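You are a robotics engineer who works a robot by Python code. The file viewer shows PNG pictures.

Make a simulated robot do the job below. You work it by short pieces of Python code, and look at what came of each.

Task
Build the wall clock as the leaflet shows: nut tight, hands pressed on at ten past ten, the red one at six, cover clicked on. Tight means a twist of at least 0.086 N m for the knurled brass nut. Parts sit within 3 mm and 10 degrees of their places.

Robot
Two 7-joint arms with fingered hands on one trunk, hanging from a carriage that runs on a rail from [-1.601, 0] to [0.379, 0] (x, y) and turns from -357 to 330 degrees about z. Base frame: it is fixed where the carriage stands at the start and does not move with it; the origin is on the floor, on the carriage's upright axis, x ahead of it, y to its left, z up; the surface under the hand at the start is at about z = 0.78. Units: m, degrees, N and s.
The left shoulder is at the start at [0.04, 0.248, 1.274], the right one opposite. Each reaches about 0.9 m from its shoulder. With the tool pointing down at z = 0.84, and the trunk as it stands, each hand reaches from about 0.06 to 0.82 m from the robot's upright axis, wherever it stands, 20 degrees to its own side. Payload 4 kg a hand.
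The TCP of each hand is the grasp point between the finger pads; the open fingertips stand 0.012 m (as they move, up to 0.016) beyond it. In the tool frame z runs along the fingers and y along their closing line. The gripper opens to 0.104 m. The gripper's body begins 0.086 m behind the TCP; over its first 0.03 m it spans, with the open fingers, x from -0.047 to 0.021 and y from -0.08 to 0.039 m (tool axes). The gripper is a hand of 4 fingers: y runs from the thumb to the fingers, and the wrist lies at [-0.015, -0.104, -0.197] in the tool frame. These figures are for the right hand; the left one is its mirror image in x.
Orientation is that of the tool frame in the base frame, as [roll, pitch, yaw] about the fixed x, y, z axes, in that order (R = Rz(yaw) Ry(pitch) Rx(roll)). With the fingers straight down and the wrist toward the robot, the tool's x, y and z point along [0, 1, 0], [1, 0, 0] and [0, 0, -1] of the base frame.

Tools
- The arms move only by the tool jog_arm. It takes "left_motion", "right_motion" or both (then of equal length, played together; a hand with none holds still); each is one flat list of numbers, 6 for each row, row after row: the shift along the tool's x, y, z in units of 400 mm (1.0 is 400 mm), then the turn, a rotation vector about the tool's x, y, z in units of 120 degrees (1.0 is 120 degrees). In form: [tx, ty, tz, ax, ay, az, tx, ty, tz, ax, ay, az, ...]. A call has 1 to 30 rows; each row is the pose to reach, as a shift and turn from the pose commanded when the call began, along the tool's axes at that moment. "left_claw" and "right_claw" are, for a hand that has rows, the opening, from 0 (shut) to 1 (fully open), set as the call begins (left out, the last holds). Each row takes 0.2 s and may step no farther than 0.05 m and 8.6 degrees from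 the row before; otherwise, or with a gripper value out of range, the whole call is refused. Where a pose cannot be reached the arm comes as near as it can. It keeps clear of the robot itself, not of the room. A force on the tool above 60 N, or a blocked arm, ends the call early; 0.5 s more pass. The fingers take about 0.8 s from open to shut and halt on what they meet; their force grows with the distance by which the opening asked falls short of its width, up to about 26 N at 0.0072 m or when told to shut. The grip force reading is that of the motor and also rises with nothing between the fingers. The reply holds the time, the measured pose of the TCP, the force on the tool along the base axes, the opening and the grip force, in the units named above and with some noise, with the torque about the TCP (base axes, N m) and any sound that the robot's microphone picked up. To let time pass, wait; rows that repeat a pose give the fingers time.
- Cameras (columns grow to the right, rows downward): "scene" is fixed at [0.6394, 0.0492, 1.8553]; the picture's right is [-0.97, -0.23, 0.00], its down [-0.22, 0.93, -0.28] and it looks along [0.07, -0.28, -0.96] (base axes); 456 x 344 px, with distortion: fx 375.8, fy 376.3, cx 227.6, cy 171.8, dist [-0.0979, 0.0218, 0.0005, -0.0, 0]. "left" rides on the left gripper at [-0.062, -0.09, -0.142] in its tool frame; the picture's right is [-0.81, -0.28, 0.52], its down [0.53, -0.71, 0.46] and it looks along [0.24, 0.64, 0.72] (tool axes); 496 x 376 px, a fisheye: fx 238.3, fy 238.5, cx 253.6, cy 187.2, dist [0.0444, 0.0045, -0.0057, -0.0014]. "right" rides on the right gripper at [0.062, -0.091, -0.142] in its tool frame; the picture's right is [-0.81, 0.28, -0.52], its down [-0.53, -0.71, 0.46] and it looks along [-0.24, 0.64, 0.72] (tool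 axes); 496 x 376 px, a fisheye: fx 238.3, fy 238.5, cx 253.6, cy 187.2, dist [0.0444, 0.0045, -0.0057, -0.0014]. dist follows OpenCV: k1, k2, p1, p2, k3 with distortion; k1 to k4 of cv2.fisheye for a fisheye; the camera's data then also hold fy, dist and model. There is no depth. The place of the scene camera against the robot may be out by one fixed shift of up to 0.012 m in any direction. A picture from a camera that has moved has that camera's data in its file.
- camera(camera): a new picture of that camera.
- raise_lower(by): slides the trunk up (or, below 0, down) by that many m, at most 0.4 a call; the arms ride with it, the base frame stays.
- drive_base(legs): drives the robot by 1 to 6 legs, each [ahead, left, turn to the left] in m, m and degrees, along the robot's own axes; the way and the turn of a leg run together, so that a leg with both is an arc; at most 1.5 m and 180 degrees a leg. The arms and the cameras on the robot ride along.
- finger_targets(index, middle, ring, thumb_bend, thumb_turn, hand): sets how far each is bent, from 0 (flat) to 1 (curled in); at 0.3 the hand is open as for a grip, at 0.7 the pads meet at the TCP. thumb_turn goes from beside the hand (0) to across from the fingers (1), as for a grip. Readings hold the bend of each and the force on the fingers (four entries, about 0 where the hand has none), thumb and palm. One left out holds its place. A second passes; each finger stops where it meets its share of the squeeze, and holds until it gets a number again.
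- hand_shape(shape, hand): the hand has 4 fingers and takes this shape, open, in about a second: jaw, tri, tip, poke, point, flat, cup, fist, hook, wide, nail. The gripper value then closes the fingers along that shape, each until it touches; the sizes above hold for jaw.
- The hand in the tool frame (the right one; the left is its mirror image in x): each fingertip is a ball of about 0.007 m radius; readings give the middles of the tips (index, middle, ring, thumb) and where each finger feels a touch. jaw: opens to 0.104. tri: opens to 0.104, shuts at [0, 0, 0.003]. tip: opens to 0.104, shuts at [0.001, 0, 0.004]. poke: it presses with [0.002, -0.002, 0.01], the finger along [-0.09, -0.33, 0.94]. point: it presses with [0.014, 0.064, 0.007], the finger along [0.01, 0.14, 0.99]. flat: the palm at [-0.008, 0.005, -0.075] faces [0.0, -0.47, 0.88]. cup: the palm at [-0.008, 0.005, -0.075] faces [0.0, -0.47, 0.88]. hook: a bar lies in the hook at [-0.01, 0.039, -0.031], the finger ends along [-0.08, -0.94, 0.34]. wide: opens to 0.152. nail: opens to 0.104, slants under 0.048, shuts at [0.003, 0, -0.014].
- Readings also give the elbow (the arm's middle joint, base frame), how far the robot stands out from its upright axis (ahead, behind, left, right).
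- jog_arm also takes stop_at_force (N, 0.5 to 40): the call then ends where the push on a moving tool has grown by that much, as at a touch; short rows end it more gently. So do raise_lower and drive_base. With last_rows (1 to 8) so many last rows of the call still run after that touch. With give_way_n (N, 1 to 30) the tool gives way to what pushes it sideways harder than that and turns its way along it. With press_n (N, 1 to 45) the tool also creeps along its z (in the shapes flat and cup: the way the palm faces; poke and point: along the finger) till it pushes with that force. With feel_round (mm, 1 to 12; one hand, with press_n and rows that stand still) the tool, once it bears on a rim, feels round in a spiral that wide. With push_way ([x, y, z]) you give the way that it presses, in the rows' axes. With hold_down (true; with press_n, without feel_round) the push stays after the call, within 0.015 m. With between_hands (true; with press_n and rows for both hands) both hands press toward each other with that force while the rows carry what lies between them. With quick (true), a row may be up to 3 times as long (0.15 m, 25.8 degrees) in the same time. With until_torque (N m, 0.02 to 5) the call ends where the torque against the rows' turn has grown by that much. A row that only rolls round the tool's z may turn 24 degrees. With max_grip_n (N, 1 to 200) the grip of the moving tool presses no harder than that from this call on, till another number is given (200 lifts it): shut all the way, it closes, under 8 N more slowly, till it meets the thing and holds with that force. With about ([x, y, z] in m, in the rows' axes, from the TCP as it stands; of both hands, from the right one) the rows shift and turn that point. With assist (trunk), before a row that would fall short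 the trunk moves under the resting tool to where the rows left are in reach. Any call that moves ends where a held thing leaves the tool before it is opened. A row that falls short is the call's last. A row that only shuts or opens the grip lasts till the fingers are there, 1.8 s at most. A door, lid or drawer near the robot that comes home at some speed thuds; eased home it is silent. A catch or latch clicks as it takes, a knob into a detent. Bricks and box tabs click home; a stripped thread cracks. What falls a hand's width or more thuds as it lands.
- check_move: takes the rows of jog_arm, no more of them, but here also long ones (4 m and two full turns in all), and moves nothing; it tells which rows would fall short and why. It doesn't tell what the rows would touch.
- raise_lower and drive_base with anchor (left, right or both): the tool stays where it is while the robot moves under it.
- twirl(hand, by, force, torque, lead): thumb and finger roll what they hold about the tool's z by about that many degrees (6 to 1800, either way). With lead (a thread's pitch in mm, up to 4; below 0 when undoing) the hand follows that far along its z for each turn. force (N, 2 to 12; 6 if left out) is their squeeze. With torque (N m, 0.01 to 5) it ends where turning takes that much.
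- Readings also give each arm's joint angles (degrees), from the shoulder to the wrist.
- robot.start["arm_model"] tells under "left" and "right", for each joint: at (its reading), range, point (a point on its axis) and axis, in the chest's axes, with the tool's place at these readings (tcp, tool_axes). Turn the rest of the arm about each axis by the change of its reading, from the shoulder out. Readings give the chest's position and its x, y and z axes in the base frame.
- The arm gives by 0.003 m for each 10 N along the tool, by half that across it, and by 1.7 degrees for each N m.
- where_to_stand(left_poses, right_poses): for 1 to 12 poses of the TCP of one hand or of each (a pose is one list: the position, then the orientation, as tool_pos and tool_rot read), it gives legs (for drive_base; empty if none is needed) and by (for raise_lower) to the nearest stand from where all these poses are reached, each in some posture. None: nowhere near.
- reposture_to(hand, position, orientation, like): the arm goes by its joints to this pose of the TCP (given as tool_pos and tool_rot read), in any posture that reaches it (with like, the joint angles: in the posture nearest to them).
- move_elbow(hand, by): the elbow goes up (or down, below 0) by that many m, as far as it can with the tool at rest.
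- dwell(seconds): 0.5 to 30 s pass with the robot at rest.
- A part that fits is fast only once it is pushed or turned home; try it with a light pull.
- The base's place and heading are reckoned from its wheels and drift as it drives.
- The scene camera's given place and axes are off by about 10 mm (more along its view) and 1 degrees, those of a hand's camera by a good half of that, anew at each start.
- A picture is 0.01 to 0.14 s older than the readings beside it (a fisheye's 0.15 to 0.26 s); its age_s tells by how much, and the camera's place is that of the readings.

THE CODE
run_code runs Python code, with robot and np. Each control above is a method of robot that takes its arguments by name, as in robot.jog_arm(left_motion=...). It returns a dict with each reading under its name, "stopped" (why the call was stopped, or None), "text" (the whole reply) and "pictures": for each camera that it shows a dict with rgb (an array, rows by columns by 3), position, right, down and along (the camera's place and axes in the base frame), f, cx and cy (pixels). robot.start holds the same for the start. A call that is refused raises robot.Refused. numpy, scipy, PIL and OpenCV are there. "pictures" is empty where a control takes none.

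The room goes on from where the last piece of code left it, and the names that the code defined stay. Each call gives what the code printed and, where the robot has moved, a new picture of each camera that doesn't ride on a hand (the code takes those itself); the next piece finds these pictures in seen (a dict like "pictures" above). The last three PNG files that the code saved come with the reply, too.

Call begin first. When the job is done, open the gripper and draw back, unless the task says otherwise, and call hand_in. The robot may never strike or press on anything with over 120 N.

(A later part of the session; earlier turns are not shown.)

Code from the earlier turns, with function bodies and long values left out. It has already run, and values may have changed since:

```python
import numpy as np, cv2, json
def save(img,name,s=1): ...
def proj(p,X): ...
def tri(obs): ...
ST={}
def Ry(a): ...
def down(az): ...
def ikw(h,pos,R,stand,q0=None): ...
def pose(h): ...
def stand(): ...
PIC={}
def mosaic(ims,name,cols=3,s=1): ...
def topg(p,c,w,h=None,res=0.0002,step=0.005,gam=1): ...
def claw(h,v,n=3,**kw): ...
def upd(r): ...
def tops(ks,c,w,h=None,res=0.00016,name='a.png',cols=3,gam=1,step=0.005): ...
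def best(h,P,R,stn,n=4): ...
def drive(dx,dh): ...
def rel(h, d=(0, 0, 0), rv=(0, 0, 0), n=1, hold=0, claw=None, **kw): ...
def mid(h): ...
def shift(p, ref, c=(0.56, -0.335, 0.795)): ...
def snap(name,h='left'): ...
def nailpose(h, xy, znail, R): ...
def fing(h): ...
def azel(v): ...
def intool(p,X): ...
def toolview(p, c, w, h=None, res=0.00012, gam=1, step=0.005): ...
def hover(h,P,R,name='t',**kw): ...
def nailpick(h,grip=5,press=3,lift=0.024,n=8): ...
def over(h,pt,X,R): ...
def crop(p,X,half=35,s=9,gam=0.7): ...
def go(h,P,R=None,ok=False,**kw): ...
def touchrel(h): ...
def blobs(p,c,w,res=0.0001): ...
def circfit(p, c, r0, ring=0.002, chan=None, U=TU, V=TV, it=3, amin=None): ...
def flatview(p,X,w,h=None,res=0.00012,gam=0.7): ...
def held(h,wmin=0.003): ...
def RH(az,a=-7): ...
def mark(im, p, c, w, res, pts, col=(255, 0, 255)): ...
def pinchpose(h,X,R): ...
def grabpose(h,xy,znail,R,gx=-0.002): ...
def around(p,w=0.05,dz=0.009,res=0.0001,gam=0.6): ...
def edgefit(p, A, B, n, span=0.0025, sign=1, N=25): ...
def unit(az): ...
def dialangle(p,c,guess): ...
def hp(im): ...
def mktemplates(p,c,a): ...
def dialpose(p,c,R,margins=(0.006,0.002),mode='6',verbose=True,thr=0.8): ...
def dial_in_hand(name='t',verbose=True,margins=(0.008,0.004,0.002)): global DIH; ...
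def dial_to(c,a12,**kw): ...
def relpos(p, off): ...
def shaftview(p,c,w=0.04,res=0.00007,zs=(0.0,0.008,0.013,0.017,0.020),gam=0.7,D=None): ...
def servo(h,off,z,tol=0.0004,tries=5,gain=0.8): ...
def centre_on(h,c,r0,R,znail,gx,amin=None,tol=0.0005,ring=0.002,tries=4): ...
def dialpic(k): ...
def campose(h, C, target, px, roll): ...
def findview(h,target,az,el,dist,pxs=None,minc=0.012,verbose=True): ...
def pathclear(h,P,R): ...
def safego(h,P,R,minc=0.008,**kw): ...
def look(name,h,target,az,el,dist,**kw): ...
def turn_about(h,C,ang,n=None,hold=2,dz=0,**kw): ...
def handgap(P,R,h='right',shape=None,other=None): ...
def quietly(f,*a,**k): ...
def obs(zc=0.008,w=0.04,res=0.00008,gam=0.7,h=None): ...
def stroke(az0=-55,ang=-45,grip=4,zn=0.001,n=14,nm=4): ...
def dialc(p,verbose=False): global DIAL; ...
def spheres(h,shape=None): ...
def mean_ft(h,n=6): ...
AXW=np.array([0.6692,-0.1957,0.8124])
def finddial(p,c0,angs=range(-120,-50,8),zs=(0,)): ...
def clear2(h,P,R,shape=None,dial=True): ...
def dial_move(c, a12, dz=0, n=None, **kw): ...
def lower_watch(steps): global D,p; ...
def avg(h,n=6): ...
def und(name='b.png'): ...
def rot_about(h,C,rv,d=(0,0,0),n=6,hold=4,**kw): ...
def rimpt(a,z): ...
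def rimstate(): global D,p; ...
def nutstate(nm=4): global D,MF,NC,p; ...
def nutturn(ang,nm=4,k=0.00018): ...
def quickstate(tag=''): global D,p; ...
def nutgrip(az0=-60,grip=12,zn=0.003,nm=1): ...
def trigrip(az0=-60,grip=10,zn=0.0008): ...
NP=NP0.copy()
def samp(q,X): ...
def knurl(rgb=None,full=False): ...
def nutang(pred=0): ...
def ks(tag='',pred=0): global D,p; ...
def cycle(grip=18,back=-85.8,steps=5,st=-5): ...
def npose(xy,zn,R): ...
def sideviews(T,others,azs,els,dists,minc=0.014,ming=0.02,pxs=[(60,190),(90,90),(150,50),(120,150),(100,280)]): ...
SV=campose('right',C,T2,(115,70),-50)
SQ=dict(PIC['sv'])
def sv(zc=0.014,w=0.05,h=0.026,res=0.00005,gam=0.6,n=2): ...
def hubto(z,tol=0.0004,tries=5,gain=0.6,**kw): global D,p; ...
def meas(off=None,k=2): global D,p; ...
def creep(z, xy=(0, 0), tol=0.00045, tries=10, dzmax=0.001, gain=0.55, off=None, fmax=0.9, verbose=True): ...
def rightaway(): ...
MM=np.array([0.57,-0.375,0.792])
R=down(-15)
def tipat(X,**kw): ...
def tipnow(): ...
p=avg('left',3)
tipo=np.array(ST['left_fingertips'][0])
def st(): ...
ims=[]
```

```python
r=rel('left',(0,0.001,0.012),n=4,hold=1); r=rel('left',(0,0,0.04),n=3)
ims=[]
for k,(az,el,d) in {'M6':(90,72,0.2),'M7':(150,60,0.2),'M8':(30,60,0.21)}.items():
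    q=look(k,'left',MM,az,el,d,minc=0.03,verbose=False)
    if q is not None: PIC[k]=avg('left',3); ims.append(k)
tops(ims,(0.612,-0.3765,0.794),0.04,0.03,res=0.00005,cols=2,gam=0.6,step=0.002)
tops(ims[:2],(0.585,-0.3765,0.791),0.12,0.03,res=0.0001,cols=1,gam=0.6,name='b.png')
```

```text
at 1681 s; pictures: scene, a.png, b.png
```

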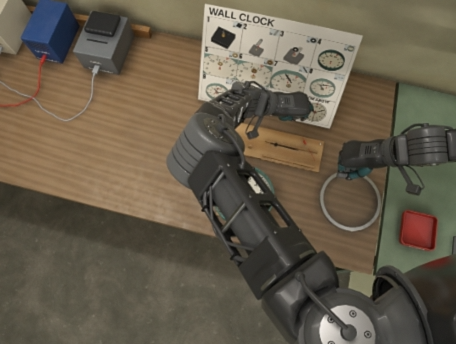

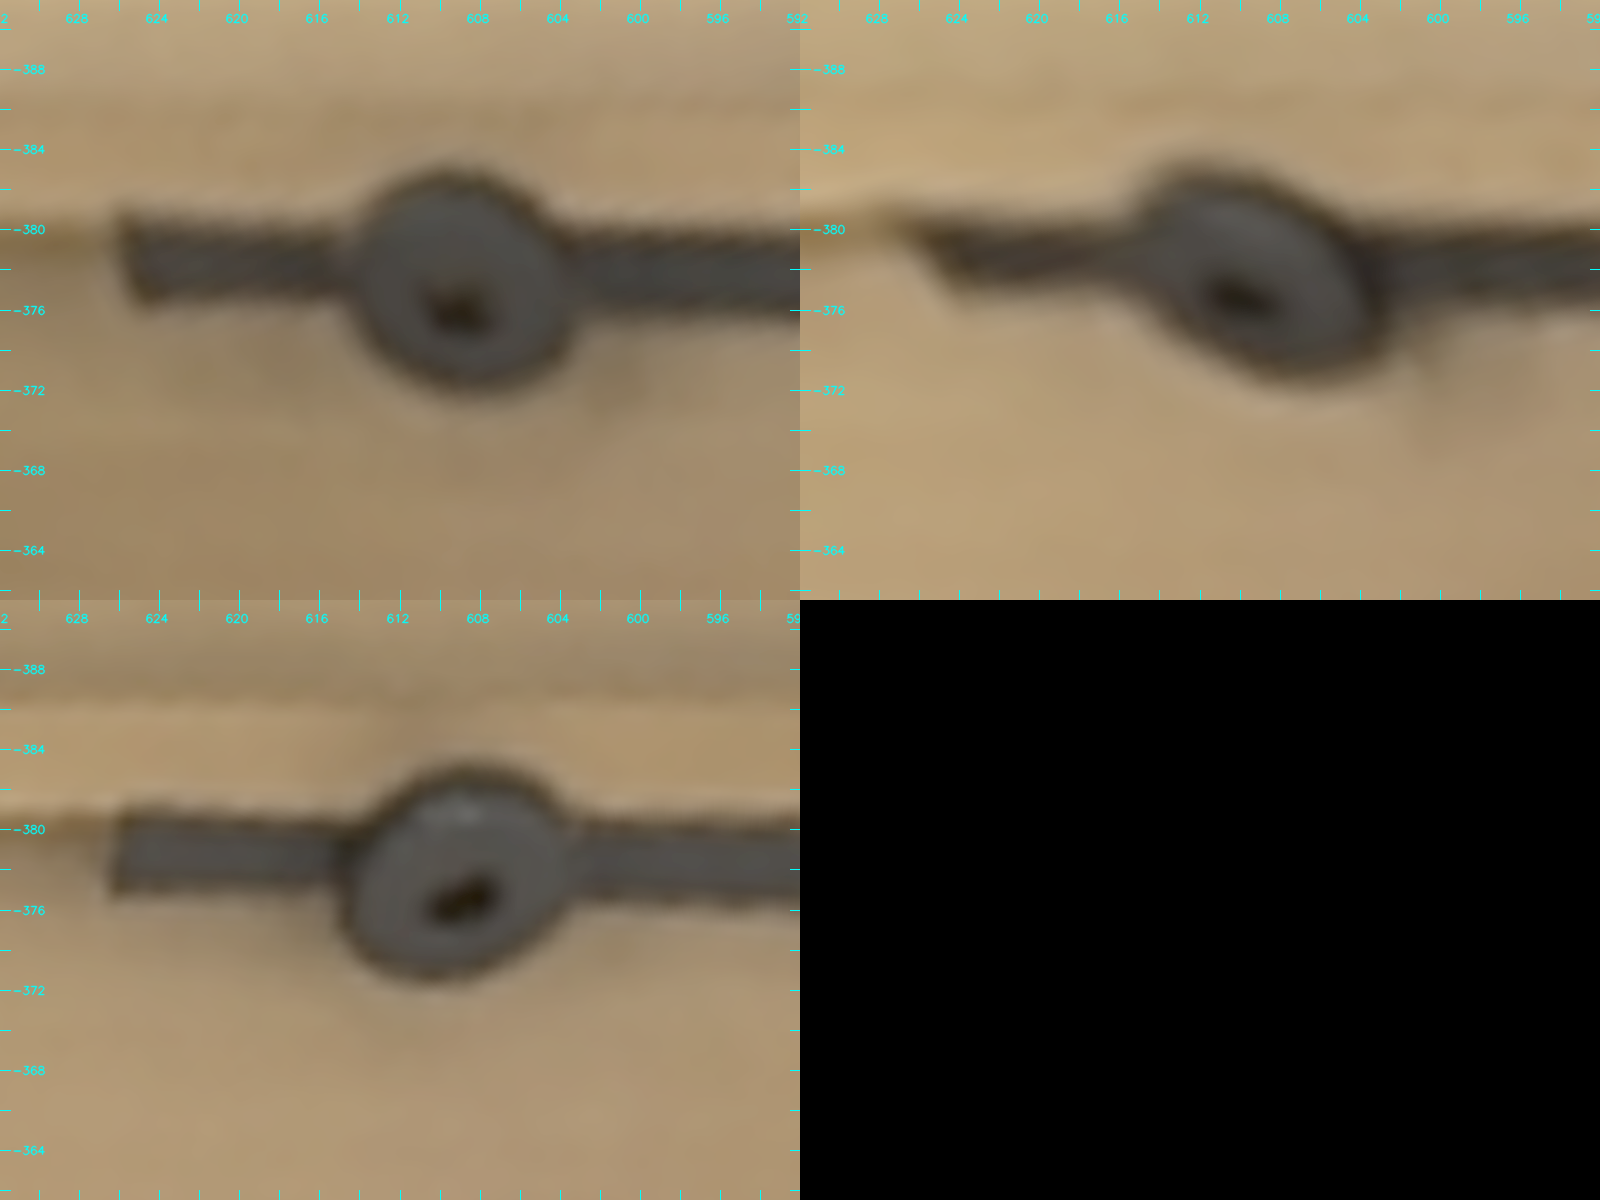

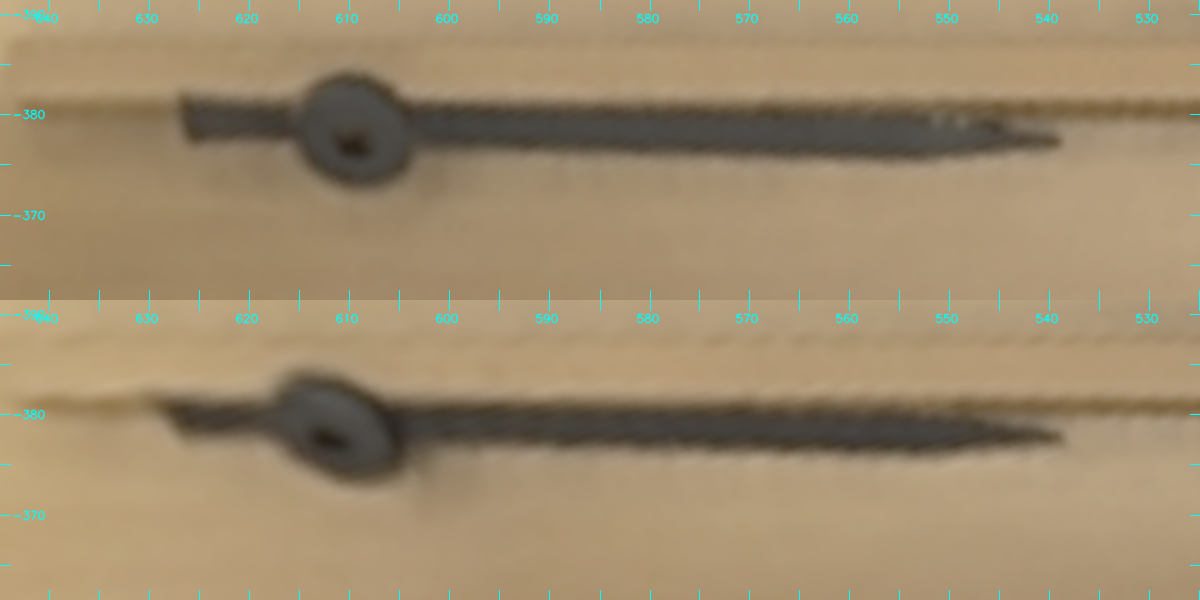

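```python
print(ST['left_joint angles'],ST['left_tool_pos'],ST['left_tool_rot'])
P,R=pose('left'); go('left',P+[0,0.03,0.05],R,quiet=True)
go('left',(0.63,-0.37,0.89),down(-60),quiet=True,astep=4); print(ST['left_joint angles'])
upd(robot.hand_shape(shape='nail',hand='left')); claw('left',0.125,7)
R=RH(0,-12); hub=np.array([0.609,-0.3745,0.794])
go('left',npose(hub,0.84,R),R,quiet=True); go('left',npose(hub,0.806,R),R,quiet=True,step=0.01); upd(robot.dwell(seconds=0.5)); fing('left')
def nailnow(k=3):
    ps=[snap('t') for i in range(k)]; return np.mean([q['tool'][0]+q['tool'][1]@NP for q in ps],0)
p=avg('left',3); print(p['tool'][0]+p['tool'][1]@NP,ST['left_joint angles']); save(topg(p,(0.60,-0.375,0.794),0.1,0.05,res=0.0001,gam=0.6),'a.png')
```

```text
[76.7, 21.4, -134.3, 60.8, 17.2, 45.7, 43.2] [0.5578, -0.4374, 0.883] [157.7, -6.0, -69.6]
[54.4, 43.9, -94.6, 104.7, 16.2, -62.1, 87.3]
   left w 0.0136 gf 0.1 ff [0.0, 0.0, 0.0, 0.0, 0.0, 0.1] tips [[-0.0034, 0.014, -0.0138], [-0.0012, -0.0151, -0.0151]] touch None F [-0.04, -0.21, -0.07] pos [0.6084, -0.373, 0.7972]
[ 0.6082 -0.3745  0.8055] [37.4, 22.4, -83.3, 80.7, 7.1, -86.6, 137.8]
at 1696 s; pictures: scene, a.png
```

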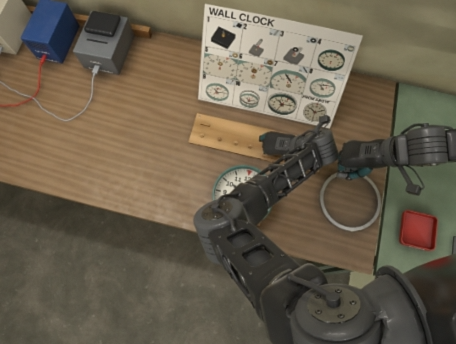

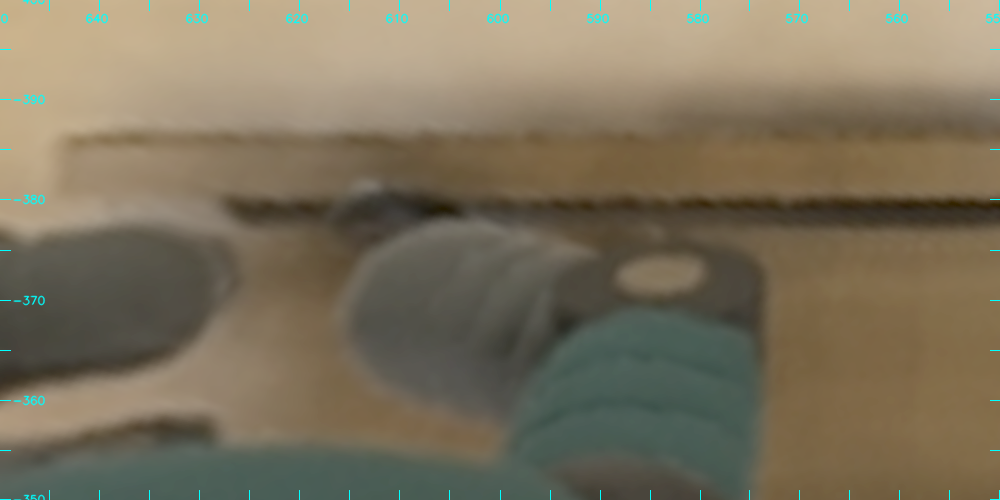

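```python
def nailto(X,tol=0.0006,tries=8,dzmax=0.004,fmax=0.8,gain=0.55):
    X=np.array(X,float)
    for i in range(tries):
        t=nailnow(); d=X-t; F=ST['left_mean force']; print('  ',t,F)
        if (np.hypot(*d[:2])<tol and abs(d[2])<0.0005) or F[2]>fmax: break
        dz=np.clip(d[2],-dzmax,0.01) if np.hypot(*d[:2])<2*tol else 0
        if abs(dz)>0.002 and abs(d[2])<0.006: dz*=0.6
        lat=d[:2]*gain if np.hypot(*d[:2])>tol*0.8 else [0,0]
        r=rel('left',(lat[0],lat[1],dz),n=3,hold=4)
    return t
nailto((0.6092,-0.3745,0.7927)); fing('left')
p=avg('left',3); save(topg(p,(0.60,-0.375,0.794),0.1,0.05,res=0.0001,gam=0.6),'a.png')
```

```text
[ 0.6082 -0.3745  0.8055] [-0.04, -0.21, -0.07]
   [ 0.6093 -0.3752  0.8012] [0.18, 0.09, -0.14]
   [ 0.609  -0.3738  0.7971] [-0.24, 0.08, -0.14]
   [ 0.6094 -0.3742  0.7953] [0.21, 0.05, -0.01]
   [ 0.6098 -0.373   0.7936] [0.04, -0.26, 0.06]
   [ 0.6096 -0.3742  0.7948] [-0.1, 0.45, 0.21]
   [ 0.6082 -0.3737  0.7931] [0.34, 1.79, 3.43]
   left w 0.0139 gf 0.1 ff [2.1, 0.0, 0.0, 0.0, 0.4, 0.1] tips [[-0.0034, 0.014, -0.0138], [-0.0021, -0.0151, -0.015]] touch [[-0.0075, 0.0099, -0.0072], None, None, None] F [0.34, 1.79, 3.43] pos [0.6094, -0.3724, 0.7848]
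at 1705 s; pictures: scene, a.png
```

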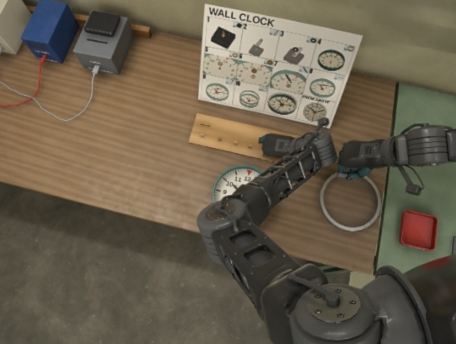

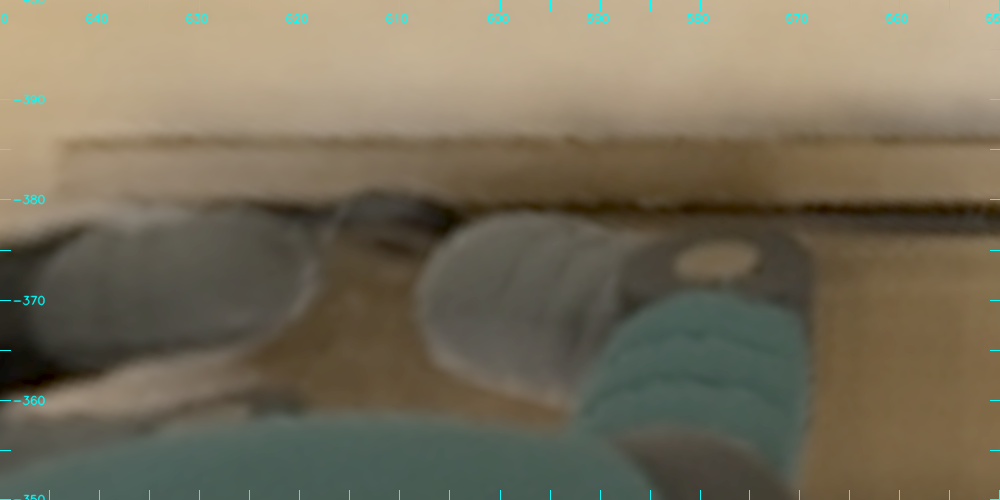

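```python
r=rel('left',(0.0004,0,0.0006),n=2,hold=3); fing('left')
r=claw('left',0.0,8,max_grip_n=4); fing('left'); a=topg(snap('t'),(0.60,-0.375,0.794),0.12,0.04,res=0.00012,gam=0.6)
if ST['left_grip_width']>0.003:
    r=rel('left',(0,0.003,0.006),n=4,hold=2); fing('left')
p=avg('left',3); mosaic([a,topg(p,(0.60,-0.375,0.799),0.12,0.04,res=0.00012,gam=0.6)],'a.png',1)
```

```text
left w 0.0139 gf 0.0 ff [0.1, 0.1, 0.0, 0.0, 1.9, 0.0] tips [[-0.0034, 0.014, -0.0138], [-0.002, -0.0137, -0.0148]] touch [None, None, None, [-0.0073, -0.0099, -0.0066]] F [-0.55, 1.91, 1.56] pos [0.6089, -0.3722, 0.785]
   left w 0.0064 gf 2.9 ff [3.4, 0.0, 0.1, 0.0, 2.3, 0.0] tips [[-0.0035, 0.0083, -0.0144], [-0.0015, -0.0138, -0.0157]] touch [[-0.0064, 0.0048, -0.0079], None, None, [-0.0061, -0.0085, -0.0081]] F [0.03, 2.02, 0.71] pos [0.6092, -0.3723, 0.7848]
   left w 0.006 gf 3.1 ff [2.4, 0.0, 0.0, 0.1, 2.2, 0.0] tips [[-0.0035, 0.0083, -0.0144], [-0.0021, -0.012, -0.0158]] touch [[-0.0074, 0.0035, -0.0086], None, None, [-0.0061, -0.0078, -0.0089]] F [-0.26, -0.33, 0.26] pos [0.6093, -0.3711, 0.7908]
at 1710 s; pictures: scene, a.png
```

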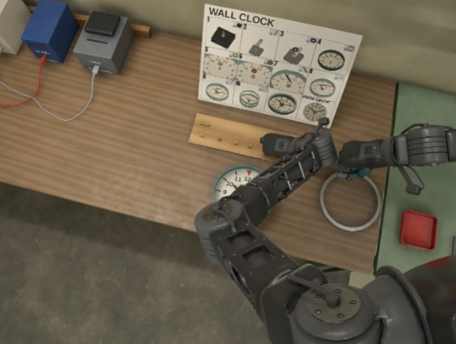

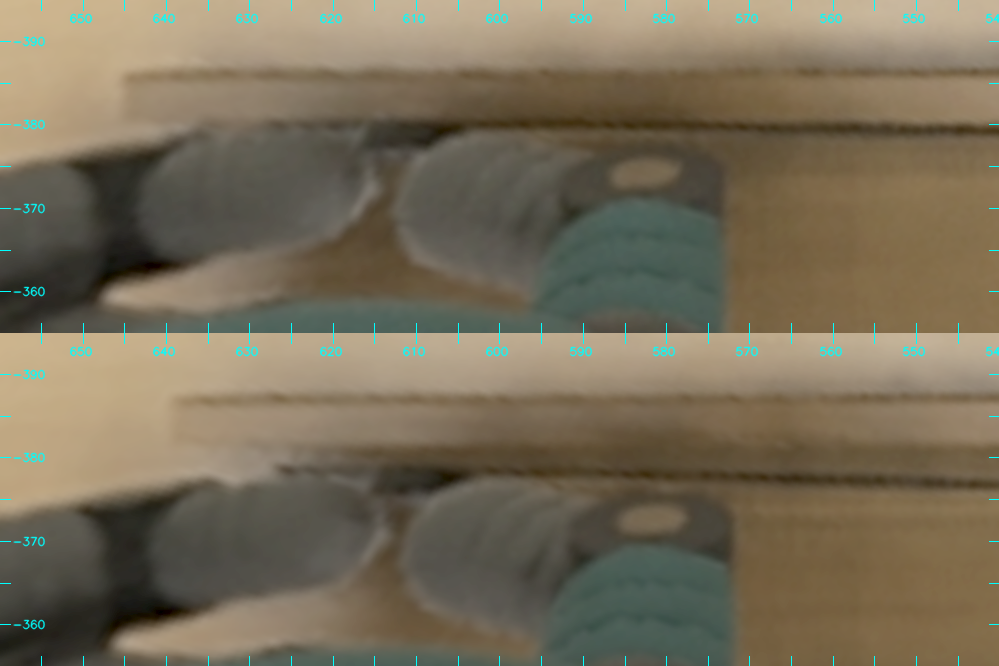

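```python
R=RH(0,-12); go('left',npose((0.612,-0.37),0.81,R),R,step=0.004,quiet=True); held('left')
R=RH(0,2); go('left',npose((0.68,-0.385),0.812,R),R,step=0.006,astep=2,quiet=True); held('left')
R=RH(0,16); print(clear2('left',npose((0.755,-0.386),0.794,R),R))
go('left',npose((0.755,-0.386),0.803,R),R,step=0.006,astep=2,quiet=True); held('left'); fing('left')
nailto((0.755,-0.386,0.7945),tol=0.002,fmax=0.6); fing('left')
p=avg('left',3); save(topg(p,(0.73,-0.386,0.79),0.12,0.06,res=0.00012,gam=0.6),'a.png')
```

```text
(0.012, 0.097, 0.03)
   left w 0.0051 gf 2.8 ff [2.3, 0.1, 0.0, 0.1, 2.2, 0.0] tips [[-0.0044, 0.0075, -0.014], [-0.0019, -0.0122, -0.0148]] touch [[-0.007, 0.0022, -0.0071], None, None, [-0.0058, -0.0079, -0.0071]] F [0.0, -0.9, -0.5] pos [0.7549, -0.3807, 0.7949]
   [ 0.7548 -0.385   0.8019] [-0.26, -0.33, 0.26]
   [ 0.7552 -0.385   0.7988] [-0.07, 0.33, -0.16]
   [ 0.7555 -0.3849  0.7961] [-0.3, -0.47, 0.1]
   [ 0.7554 -0.3855  0.7944] [0.08, -0.33, 0.04]
   left w 0.0049 gf 2.9 ff [2.9, 0.0, 0.1, 0.1, 2.9, 0.1] tips [[-0.0045, 0.0083, -0.0133], [-0.0027, -0.0132, -0.0151]] touch [[-0.0075, 0.0041, -0.0074], None, None, [-0.0071, -0.0077, -0.0079]] F [0.08, -0.33, 0.04] pos [0.7558, -0.3802, 0.7877]
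at 1721 s; pictures: scene, a.png
```

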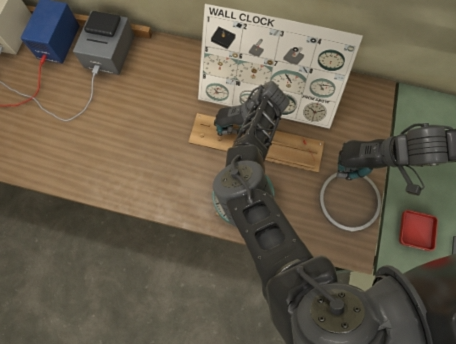

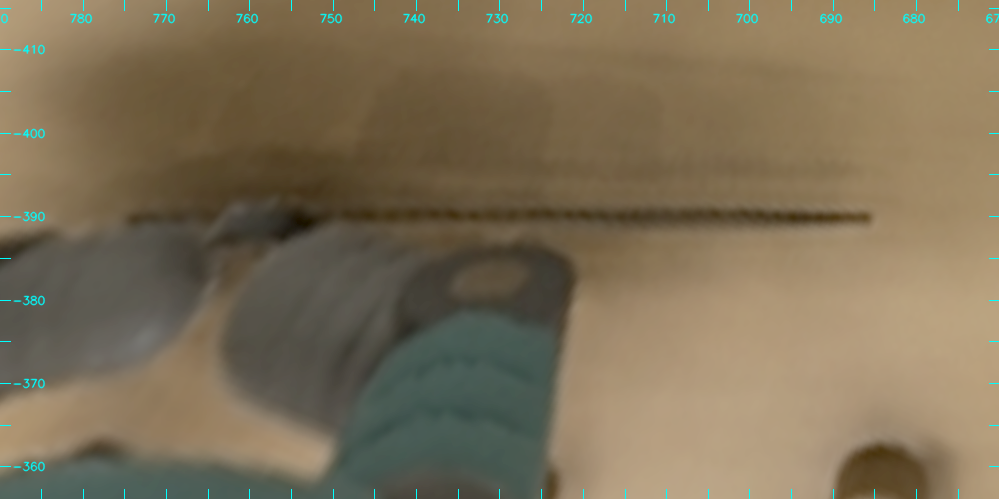

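```python
r=rel('left',(0,0,-0.001),n=2,hold=2); r=claw('left',0.12,5); r=rel('left',(0,0.003,0.02),n=4,hold=1)
go('left',(0.755,-0.37,0.84),down(-20),quiet=True); go('left',npose((0.775,-0.385),0.825,RH(-90)),RH(-90),quiet=True,astep=5); upd(robot.dwell(seconds=0.5)); print(ST['left_joint angles'])
p=avg('left',4); PIC['M9']=p; save(topg(p,(0.73,-0.388,0.789),0.12,0.06,res=0.00012,gam=0.6),'a.png')
```

```text
[80.8, 32.7, -146.5, 66.9, 62.2, 9.2, 54.0]
at 1731 s; pictures: scene, a.png
```

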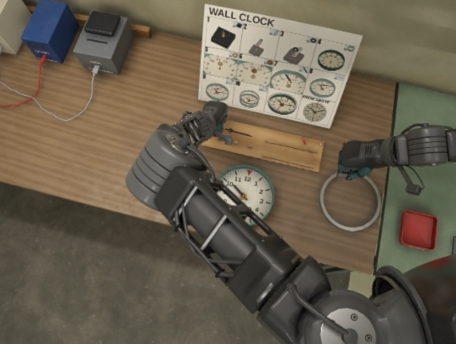

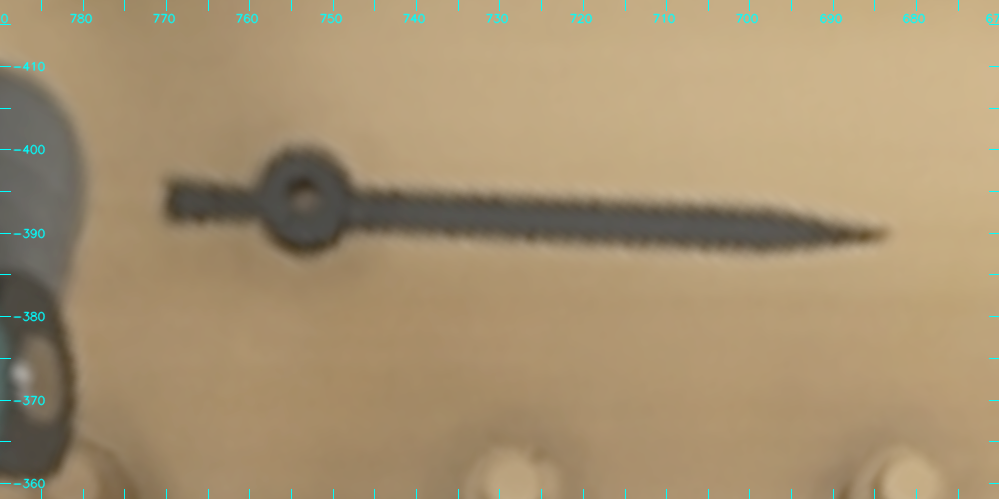

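```python
go('left',(0.77,-0.33,0.93),down(-60),quiet=True,astep=4); print(ST['left_joint angles'])
q,e,m,el=ikw('left',np.array([0.77,-0.33,0.93]),down(-60),stand(),[10,35,-30,100,10,-60,40]); print(np.round(q),e,m,el)
r=upd(robot.move_elbow(hand='left',by=-0.12)); print(ST['left_joint angles'],ST['left_elbow'],ST['left_tool_pos'])
```

```text
[64.1, 62.4, -98.7, 105.9, 27.3, -46.3, 75.8]
[ 10.  45. -28. 106.  22. -61.  39.] 9.020794461393553e-16 38.29522326840535 [0.7289 0.1204 1.1424]
[18.5, 52.9, -41.4, 105.8, 24.5, -57.3, 48.5] [0.7652, 0.1184, 1.1814] [0.7712, -0.3308, 0.9314]
at 1735 s; pictures: scene
```

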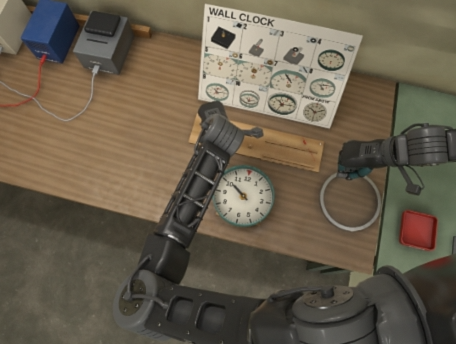

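```python
R=RH(-92.7); hub=np.array([0.753,-0.3933,0.791])
go('left',npose(hub,0.85,R),R,quiet=True,claw=0.125,astep=4); go('left',npose(hub+[0.004,0,0],0.812,R),R,quiet=True,step=0.01); upd(robot.dwell(seconds=0.5)); print(ST['left_joint angles'])
p=avg('left',4); c,rr,e=circfit(p,(0.753,-0.3933,0.7905),0.0058,ring=0.002); print(c,rr,e,p['tool'][0]+p['tool'][1]@NP)
save(topg(p,(0.73,-0.388,0.7905),0.12,0.06,res=0.00012,gam=0.6),'a.png')
```

```text
[31.9, 36.8, -53.5, 63.6, 74.2, -33.8, -23.0]
[ 0.7528 -0.3921  0.7905] 0.006365225820036808 0.14146294759951858 [ 0.7572 -0.3921  0.8115]
at 1739 s; pictures: scene, a.png
```

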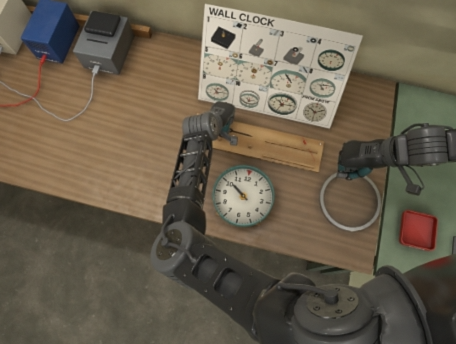

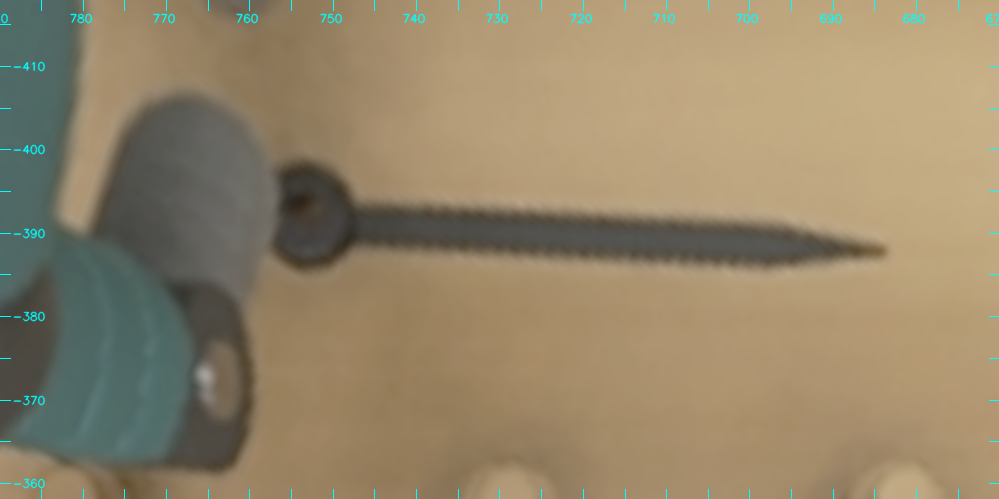

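```python
nailto((0.7528,-0.3918,0.7925),tol=0.0008,dzmax=0.008); a=around(PIC['t'],w=0.06,res=0.0001,dz=0.005)
p=nailpick('left',grip=4,press=2.5,lift=0.016)
mosaic([a,around(PIC['shut'],w=0.06,res=0.0001),around(p,w=0.06,res=0.0001)],'a.png',3); save(p['rgb'],'b.png',2)
```

```text
[ 0.7572 -0.3921  0.8115] [-0.12, -0.39, 0.15]
   [ 0.7539 -0.3933  0.8113] [-0.01, 0.43, 0.26]
   [ 0.7539 -0.3933  0.8113] [-0.03, -0.19, 0.09]
   [ 0.754  -0.391   0.8101] [0.13, 0.08, 0.06]
   [ 0.7534 -0.3915  0.8032] [0.14, -0.17, 0.15]
   [ 0.7528 -0.3927  0.7951] [-0.01, 0.33, -0.01]
   [ 0.7525 -0.3916  0.7934] [0.21, -0.07, 0.05]
   [ 0.7532 -0.3923  0.7924] [0.3, -0.07, -0.14]
   left w 0.0136 gf 0.0 ff [1.0, 0.1, 0.0, 0.1, 0.7, 0.0] tips [[-0.0035, 0.014, -0.0141], [-0.0035, -0.0144, -0.015]] touch [[-0.0023, 0.0142, -0.0067], None, None, [0.0009, -0.0085, -0.0082]] F [-0.07, -0.06, 0.66] pos [0.7531, -0.3934, 0.7797]
   left w 0.0088 gf 4.3 ff [3.7, 0.0, 0.0, 0.0, 2.3, 0.0] tips [[-0.0038, 0.0106, -0.0134], [-0.0021, -0.0117, -0.0157]] touch [[-0.0021, 0.0063, -0.0098], None, None, [-0.002, -0.0068, -0.0107]] F [0.15, -0.79, 2.68] pos [0.7531, -0.3937, 0.7797]
   left w 0.0079 gf 2.7 ff [2.2, 0.0, 0.0, 0.0, 2.0, 0.1] tips [[-0.0029, 0.0109, -0.0137], [-0.0019, -0.0119, -0.0152]] touch [[-0.0029, 0.0053, -0.0081], None, None, [-0.0014, -0.0073, -0.0094]] F [-0.14, 0.2, 0.24] pos [0.7535, -0.3914, 0.795]
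at 1754 s; pictures: scene, a.png, b.png
```

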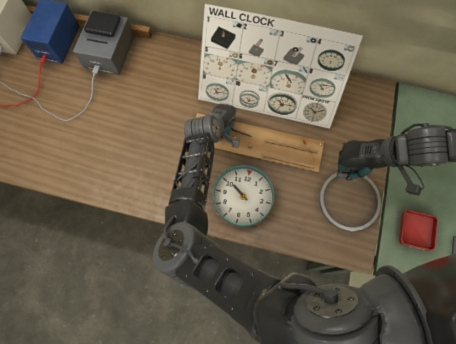

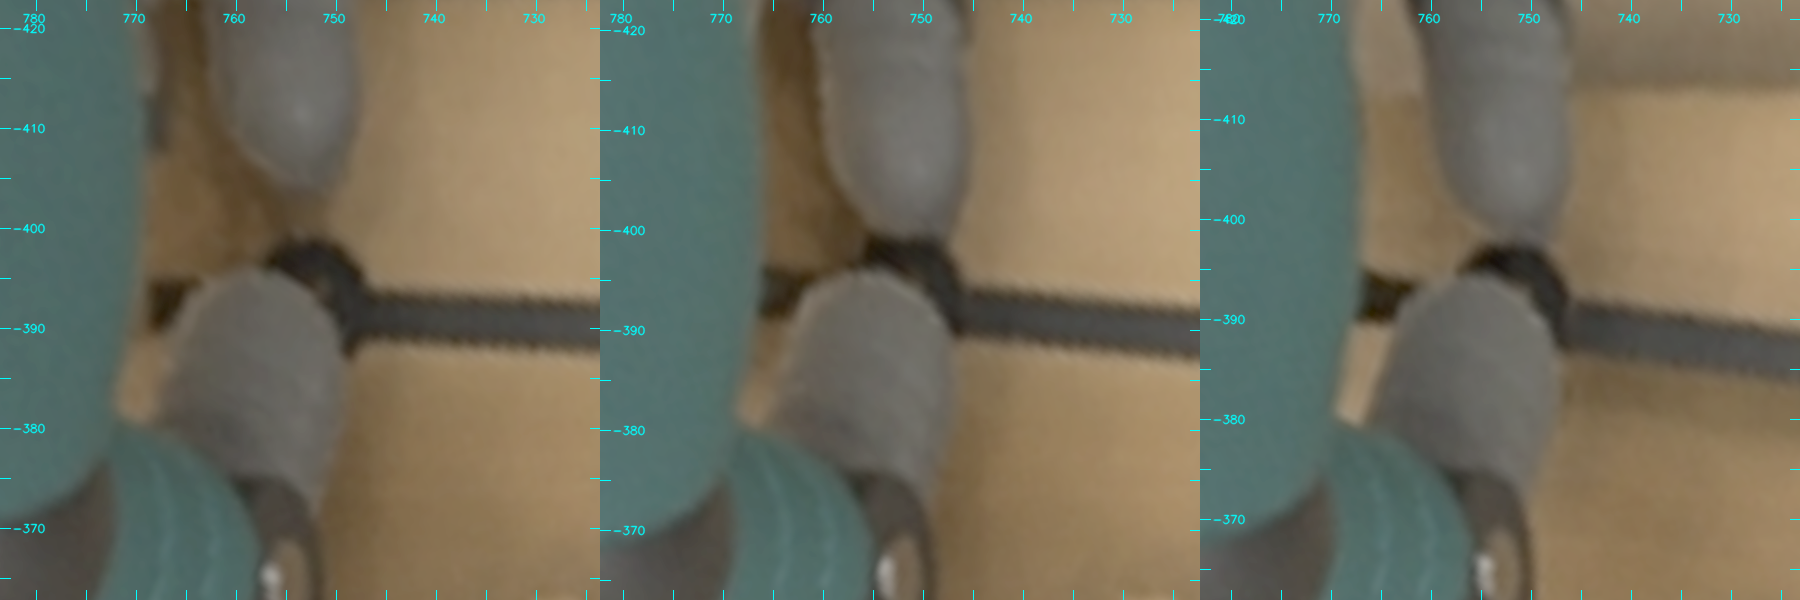

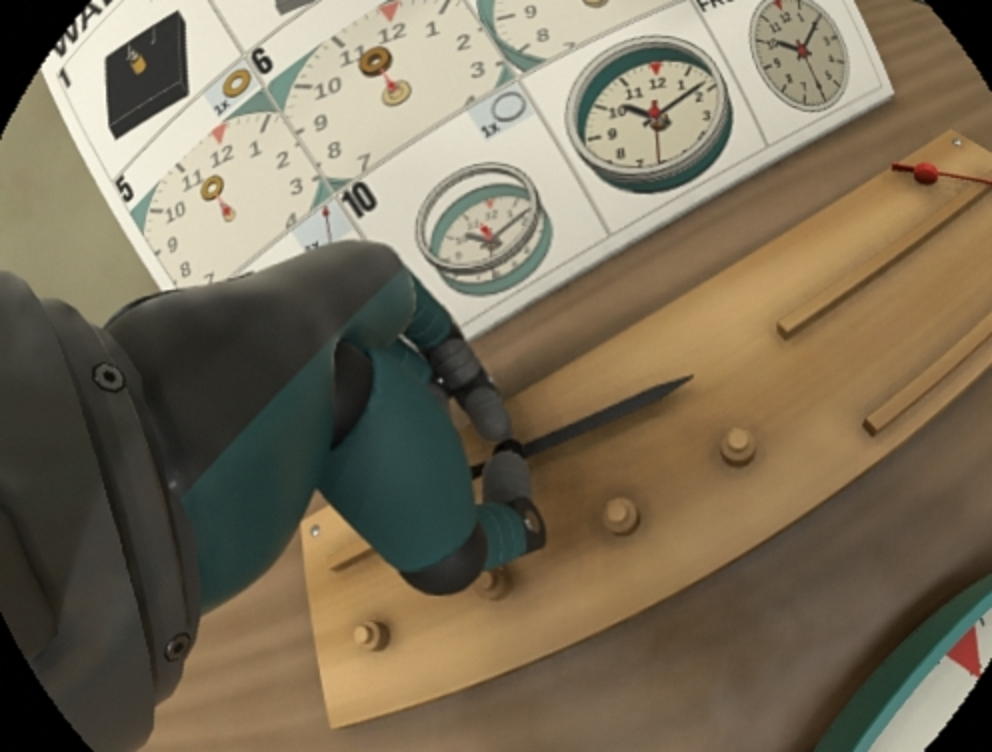

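```python
R=RH(-92.7); go('left',npose((0.75,-0.385),0.83,R),R,step=0.006,quiet=True); held('left')
R=RH(-75); go('left',npose((0.72,-0.33),0.872,R),R,step=0.007,astep=2,quiet=True); held('left')
R=RH(-57); go('left',npose((0.669,-0.196),0.868,R),R,step=0.007,astep=2,quiet=True); held('left')
go('left',npose((0.669,-0.196),0.85,R),R,step=0.005,quiet=True); held('left'); fing('left'); print(ST['left_joint angles'])
P,R=SV; oth=[(npose(AXW,z,RH(a)),RH(a)) for z in (0.824,0.86) for a in (-65,-52)]
print([handgap(P,R,other=o) for o in oth])
def rightview():
    global SQ
    P,R=SV; P1=P+[-0.08,-0.02,0.04]
    go('right',P1,R,quiet=True); go('right',P,R,quiet=True,step=0.01,stop_at_force=4); upd(robot.dwell(seconds=0.6)); SQ=dict(avg('right',2))
assert min(handgap(P,R,other=o) for o in oth)>0.015
rightview(); held('left')
p=avg('left',4); PIC['M10']=p; D=dialc(p,True); npt=p['tool'][0]+p['tool'][1]@NP; print(npt)
save(topg(p,npt+0.027*unit(209),0.1,0.07,res=0.0001,gam=0.6),'a.png')
save(sv(0.027,w=0.1,h=0.05,res=0.0001,n=3),'b.png')
```

```text
left w 0.0079 gf 3.1 ff [2.0, 0.0, 0.0, 0.1, 2.0, 0.1] tips [[-0.0029, 0.0109, -0.0137], [-0.0019, -0.0119, -0.0152]] touch [[-0.0024, 0.0049, -0.0083], None, None, [-0.0021, -0.0067, -0.0082]] F [0.2, -0.3, 0.7] pos [0.6689, -0.195, 0.8418]
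[-18.2, 53.7, -30.0, 117.6, 0.4, -45.1, 67.3]
[0.061, 0.071, 0.053, 0.064]
dial n 15 rms 0.13 c [ 0.6682 -0.1944  0.8117] az12 -90.5 normal tilt(deg) [0. 0.]
[ 0.6682 -0.1964  0.8494]
at 1773 s; pictures: scene, a.png, b.png
```

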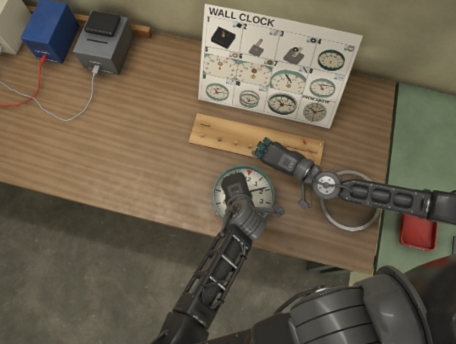

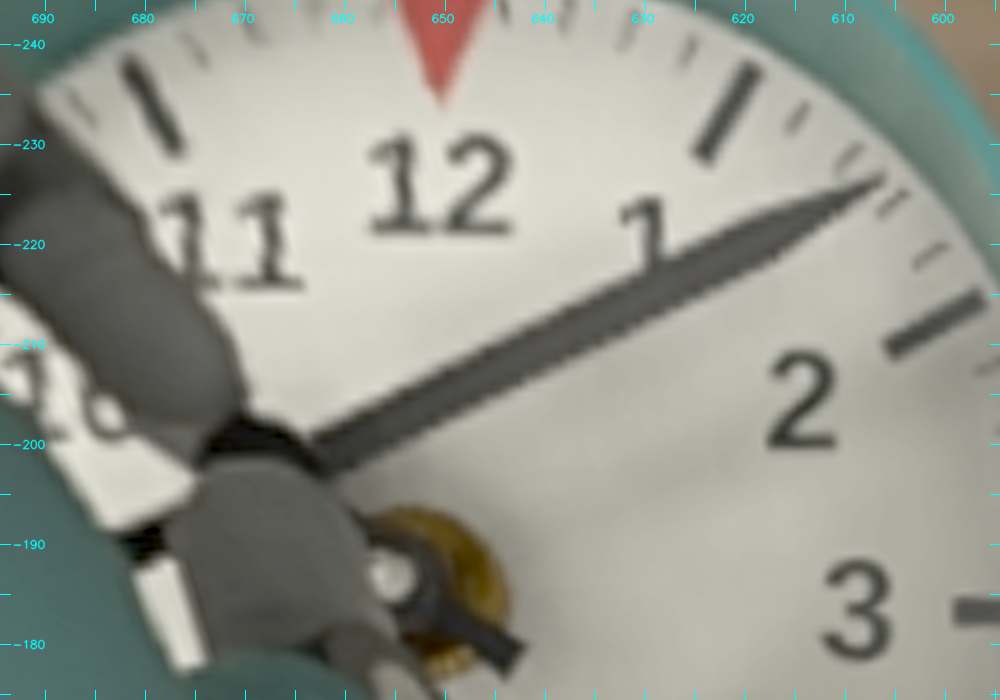

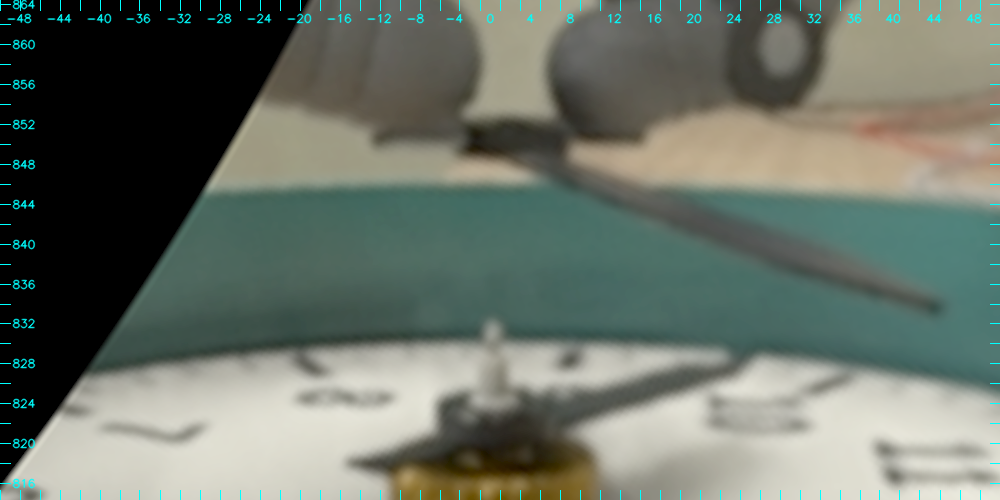

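```python
def sidept(q,u,z):
    d=AXW-q['position']; d[2]=0; d/=np.linalg.norm(d); U=np.cross(d,[0,0,1]); return AXW*[1,1,0]+u*U+[0,0,z]
def tri3(pairs):
    X,e=tri([(q,proj(q,np.array(Y,float))[0]) for q,Y in pairs]); return X,np.round(np.array(e).ravel(),2)
p=PIC['M10']
tip,e=tri3([(p,(0.606,-0.2268,0.8494)),(SQ,sidept(SQ,0.045,0.8335))]); print(tip,e,SQ['position'])
a=topg(p,npt+[0,0,0.002],0.03,0.03,res=0.00004,gam=0.45,step=0.002)
b=sv(0.038,w=0.03,h=0.03,res=0.00004,n=5,gam=0.5)
mosaic([a,b],'a.png',2)
```

```text
[ 0.6065 -0.2298  0.8458] [ 0.  -1.1 -1.8 -1.1] [ 0.5166 -0.2178  0.8627]
at 1773 s; pictures: a.png
```

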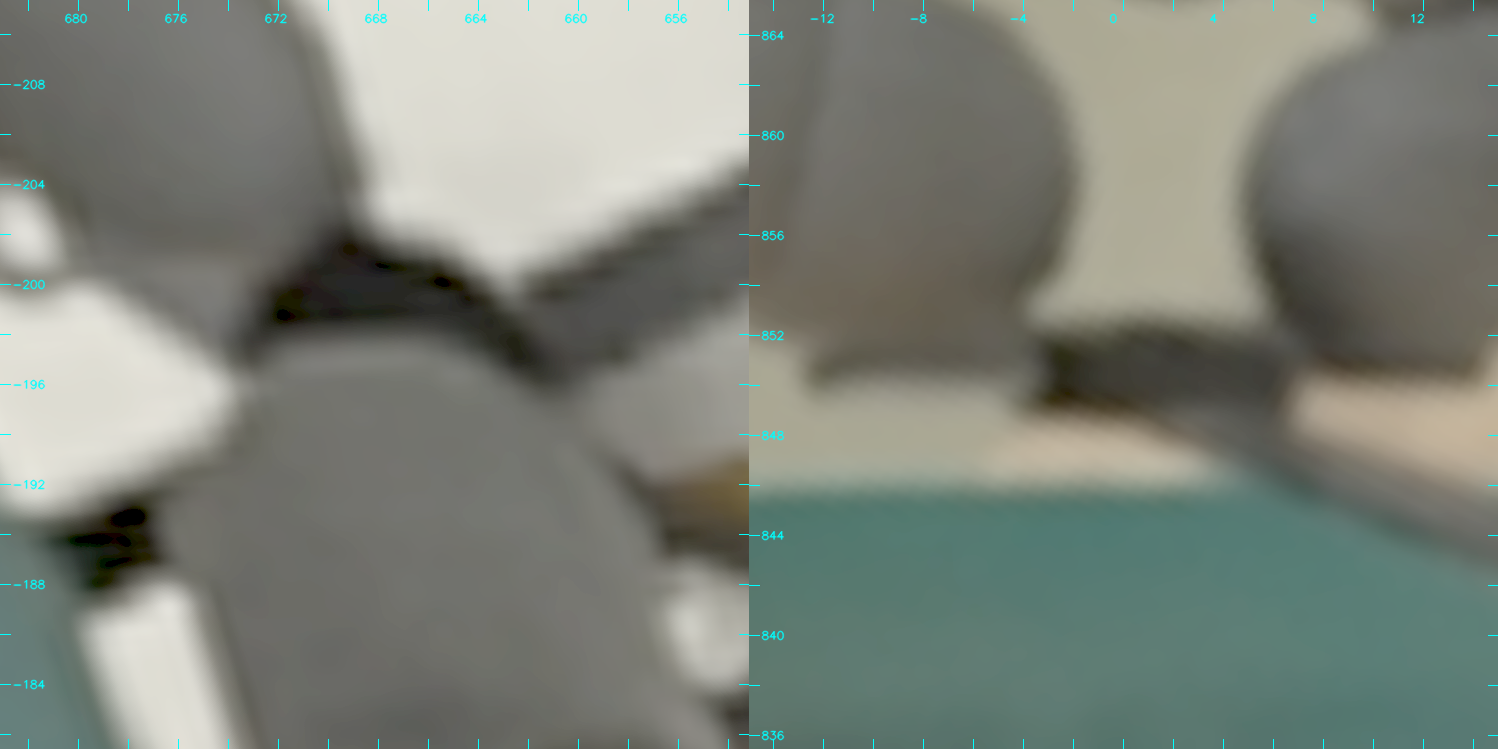

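```python
P,R=PIC['M10']['tool']; HO=R.T@(np.array([0.6675,-0.196,0.8483])-P); print(HO)
e=hubto(0.026,tries=3,tol=0.0006); e=creep(0.0215,tol=0.0004,dzmax=0.002,tries=10); fing('left')
p=avg('left',4); D=dialc(p); c=p['tool'][0]+p['tool'][1]@HO
mosaic([topg(p,c+[0,0,0.0031],0.03,0.03,res=0.00004,gam=0.45,step=0.002),sv(0.018,w=0.03,h=0.03,res=0.00004,n=5,gam=0.5)],'a.png',2); print(c,D[0])
```

```text
[-0.003  -0.0012 -0.0064]
   e [-0.34 -1.53 36.61] [0.01, -0.06, -0.09] 0.0079
   e [-0.15 -0.51 26.43] [-0.15, -0.3, -0.26] 0.0079
   e [-0.13 -0.53 26.39] [-0.15, -0.3, -0.26] 0.0079
   e [-0.07 -0.54 23.69] [-0.17, -0.15, 0.11] 0.0079
   e [-0.14  0.56 22.17] [0.42, 0.06, 0.08] 0.0079
   e [ 0.04 -0.45 21.12] [-0.02, 0.39, 0.09] 0.0079
   e [ 1.07 -0.06 21.22] [0.16, -0.07, -0.07] 0.0079
   e [-0.03 -0.34 22.11] [0.0, 0.39, 0.17] 0.0079
   e [ 0.04 -0.38 21.07] [-0.08, 0.1, 0.02] 0.0079
   e [ 0.04 -0.32 21.12] [0.36, -0.18, 0.26] 0.0079
   left w 0.0079 gf 2.7 ff [2.1, 0.1, 0.0, 0.0, 2.0, 0.0] tips [[-0.0029, 0.0109, -0.0137], [-0.0019, -0.0119, -0.0152]] touch [[-0.0031, 0.0047, -0.0074], None, None, [-0.0026, -0.0065, -0.0081]] F [0.36, -0.18, 0.26] pos [0.6699, -0.1947, 0.8254]
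[ 0.6679 -0.1951  0.833 ] [ 0.6679 -0.1948  0.8119]
at 1783 s; pictures: scene, a.png
```

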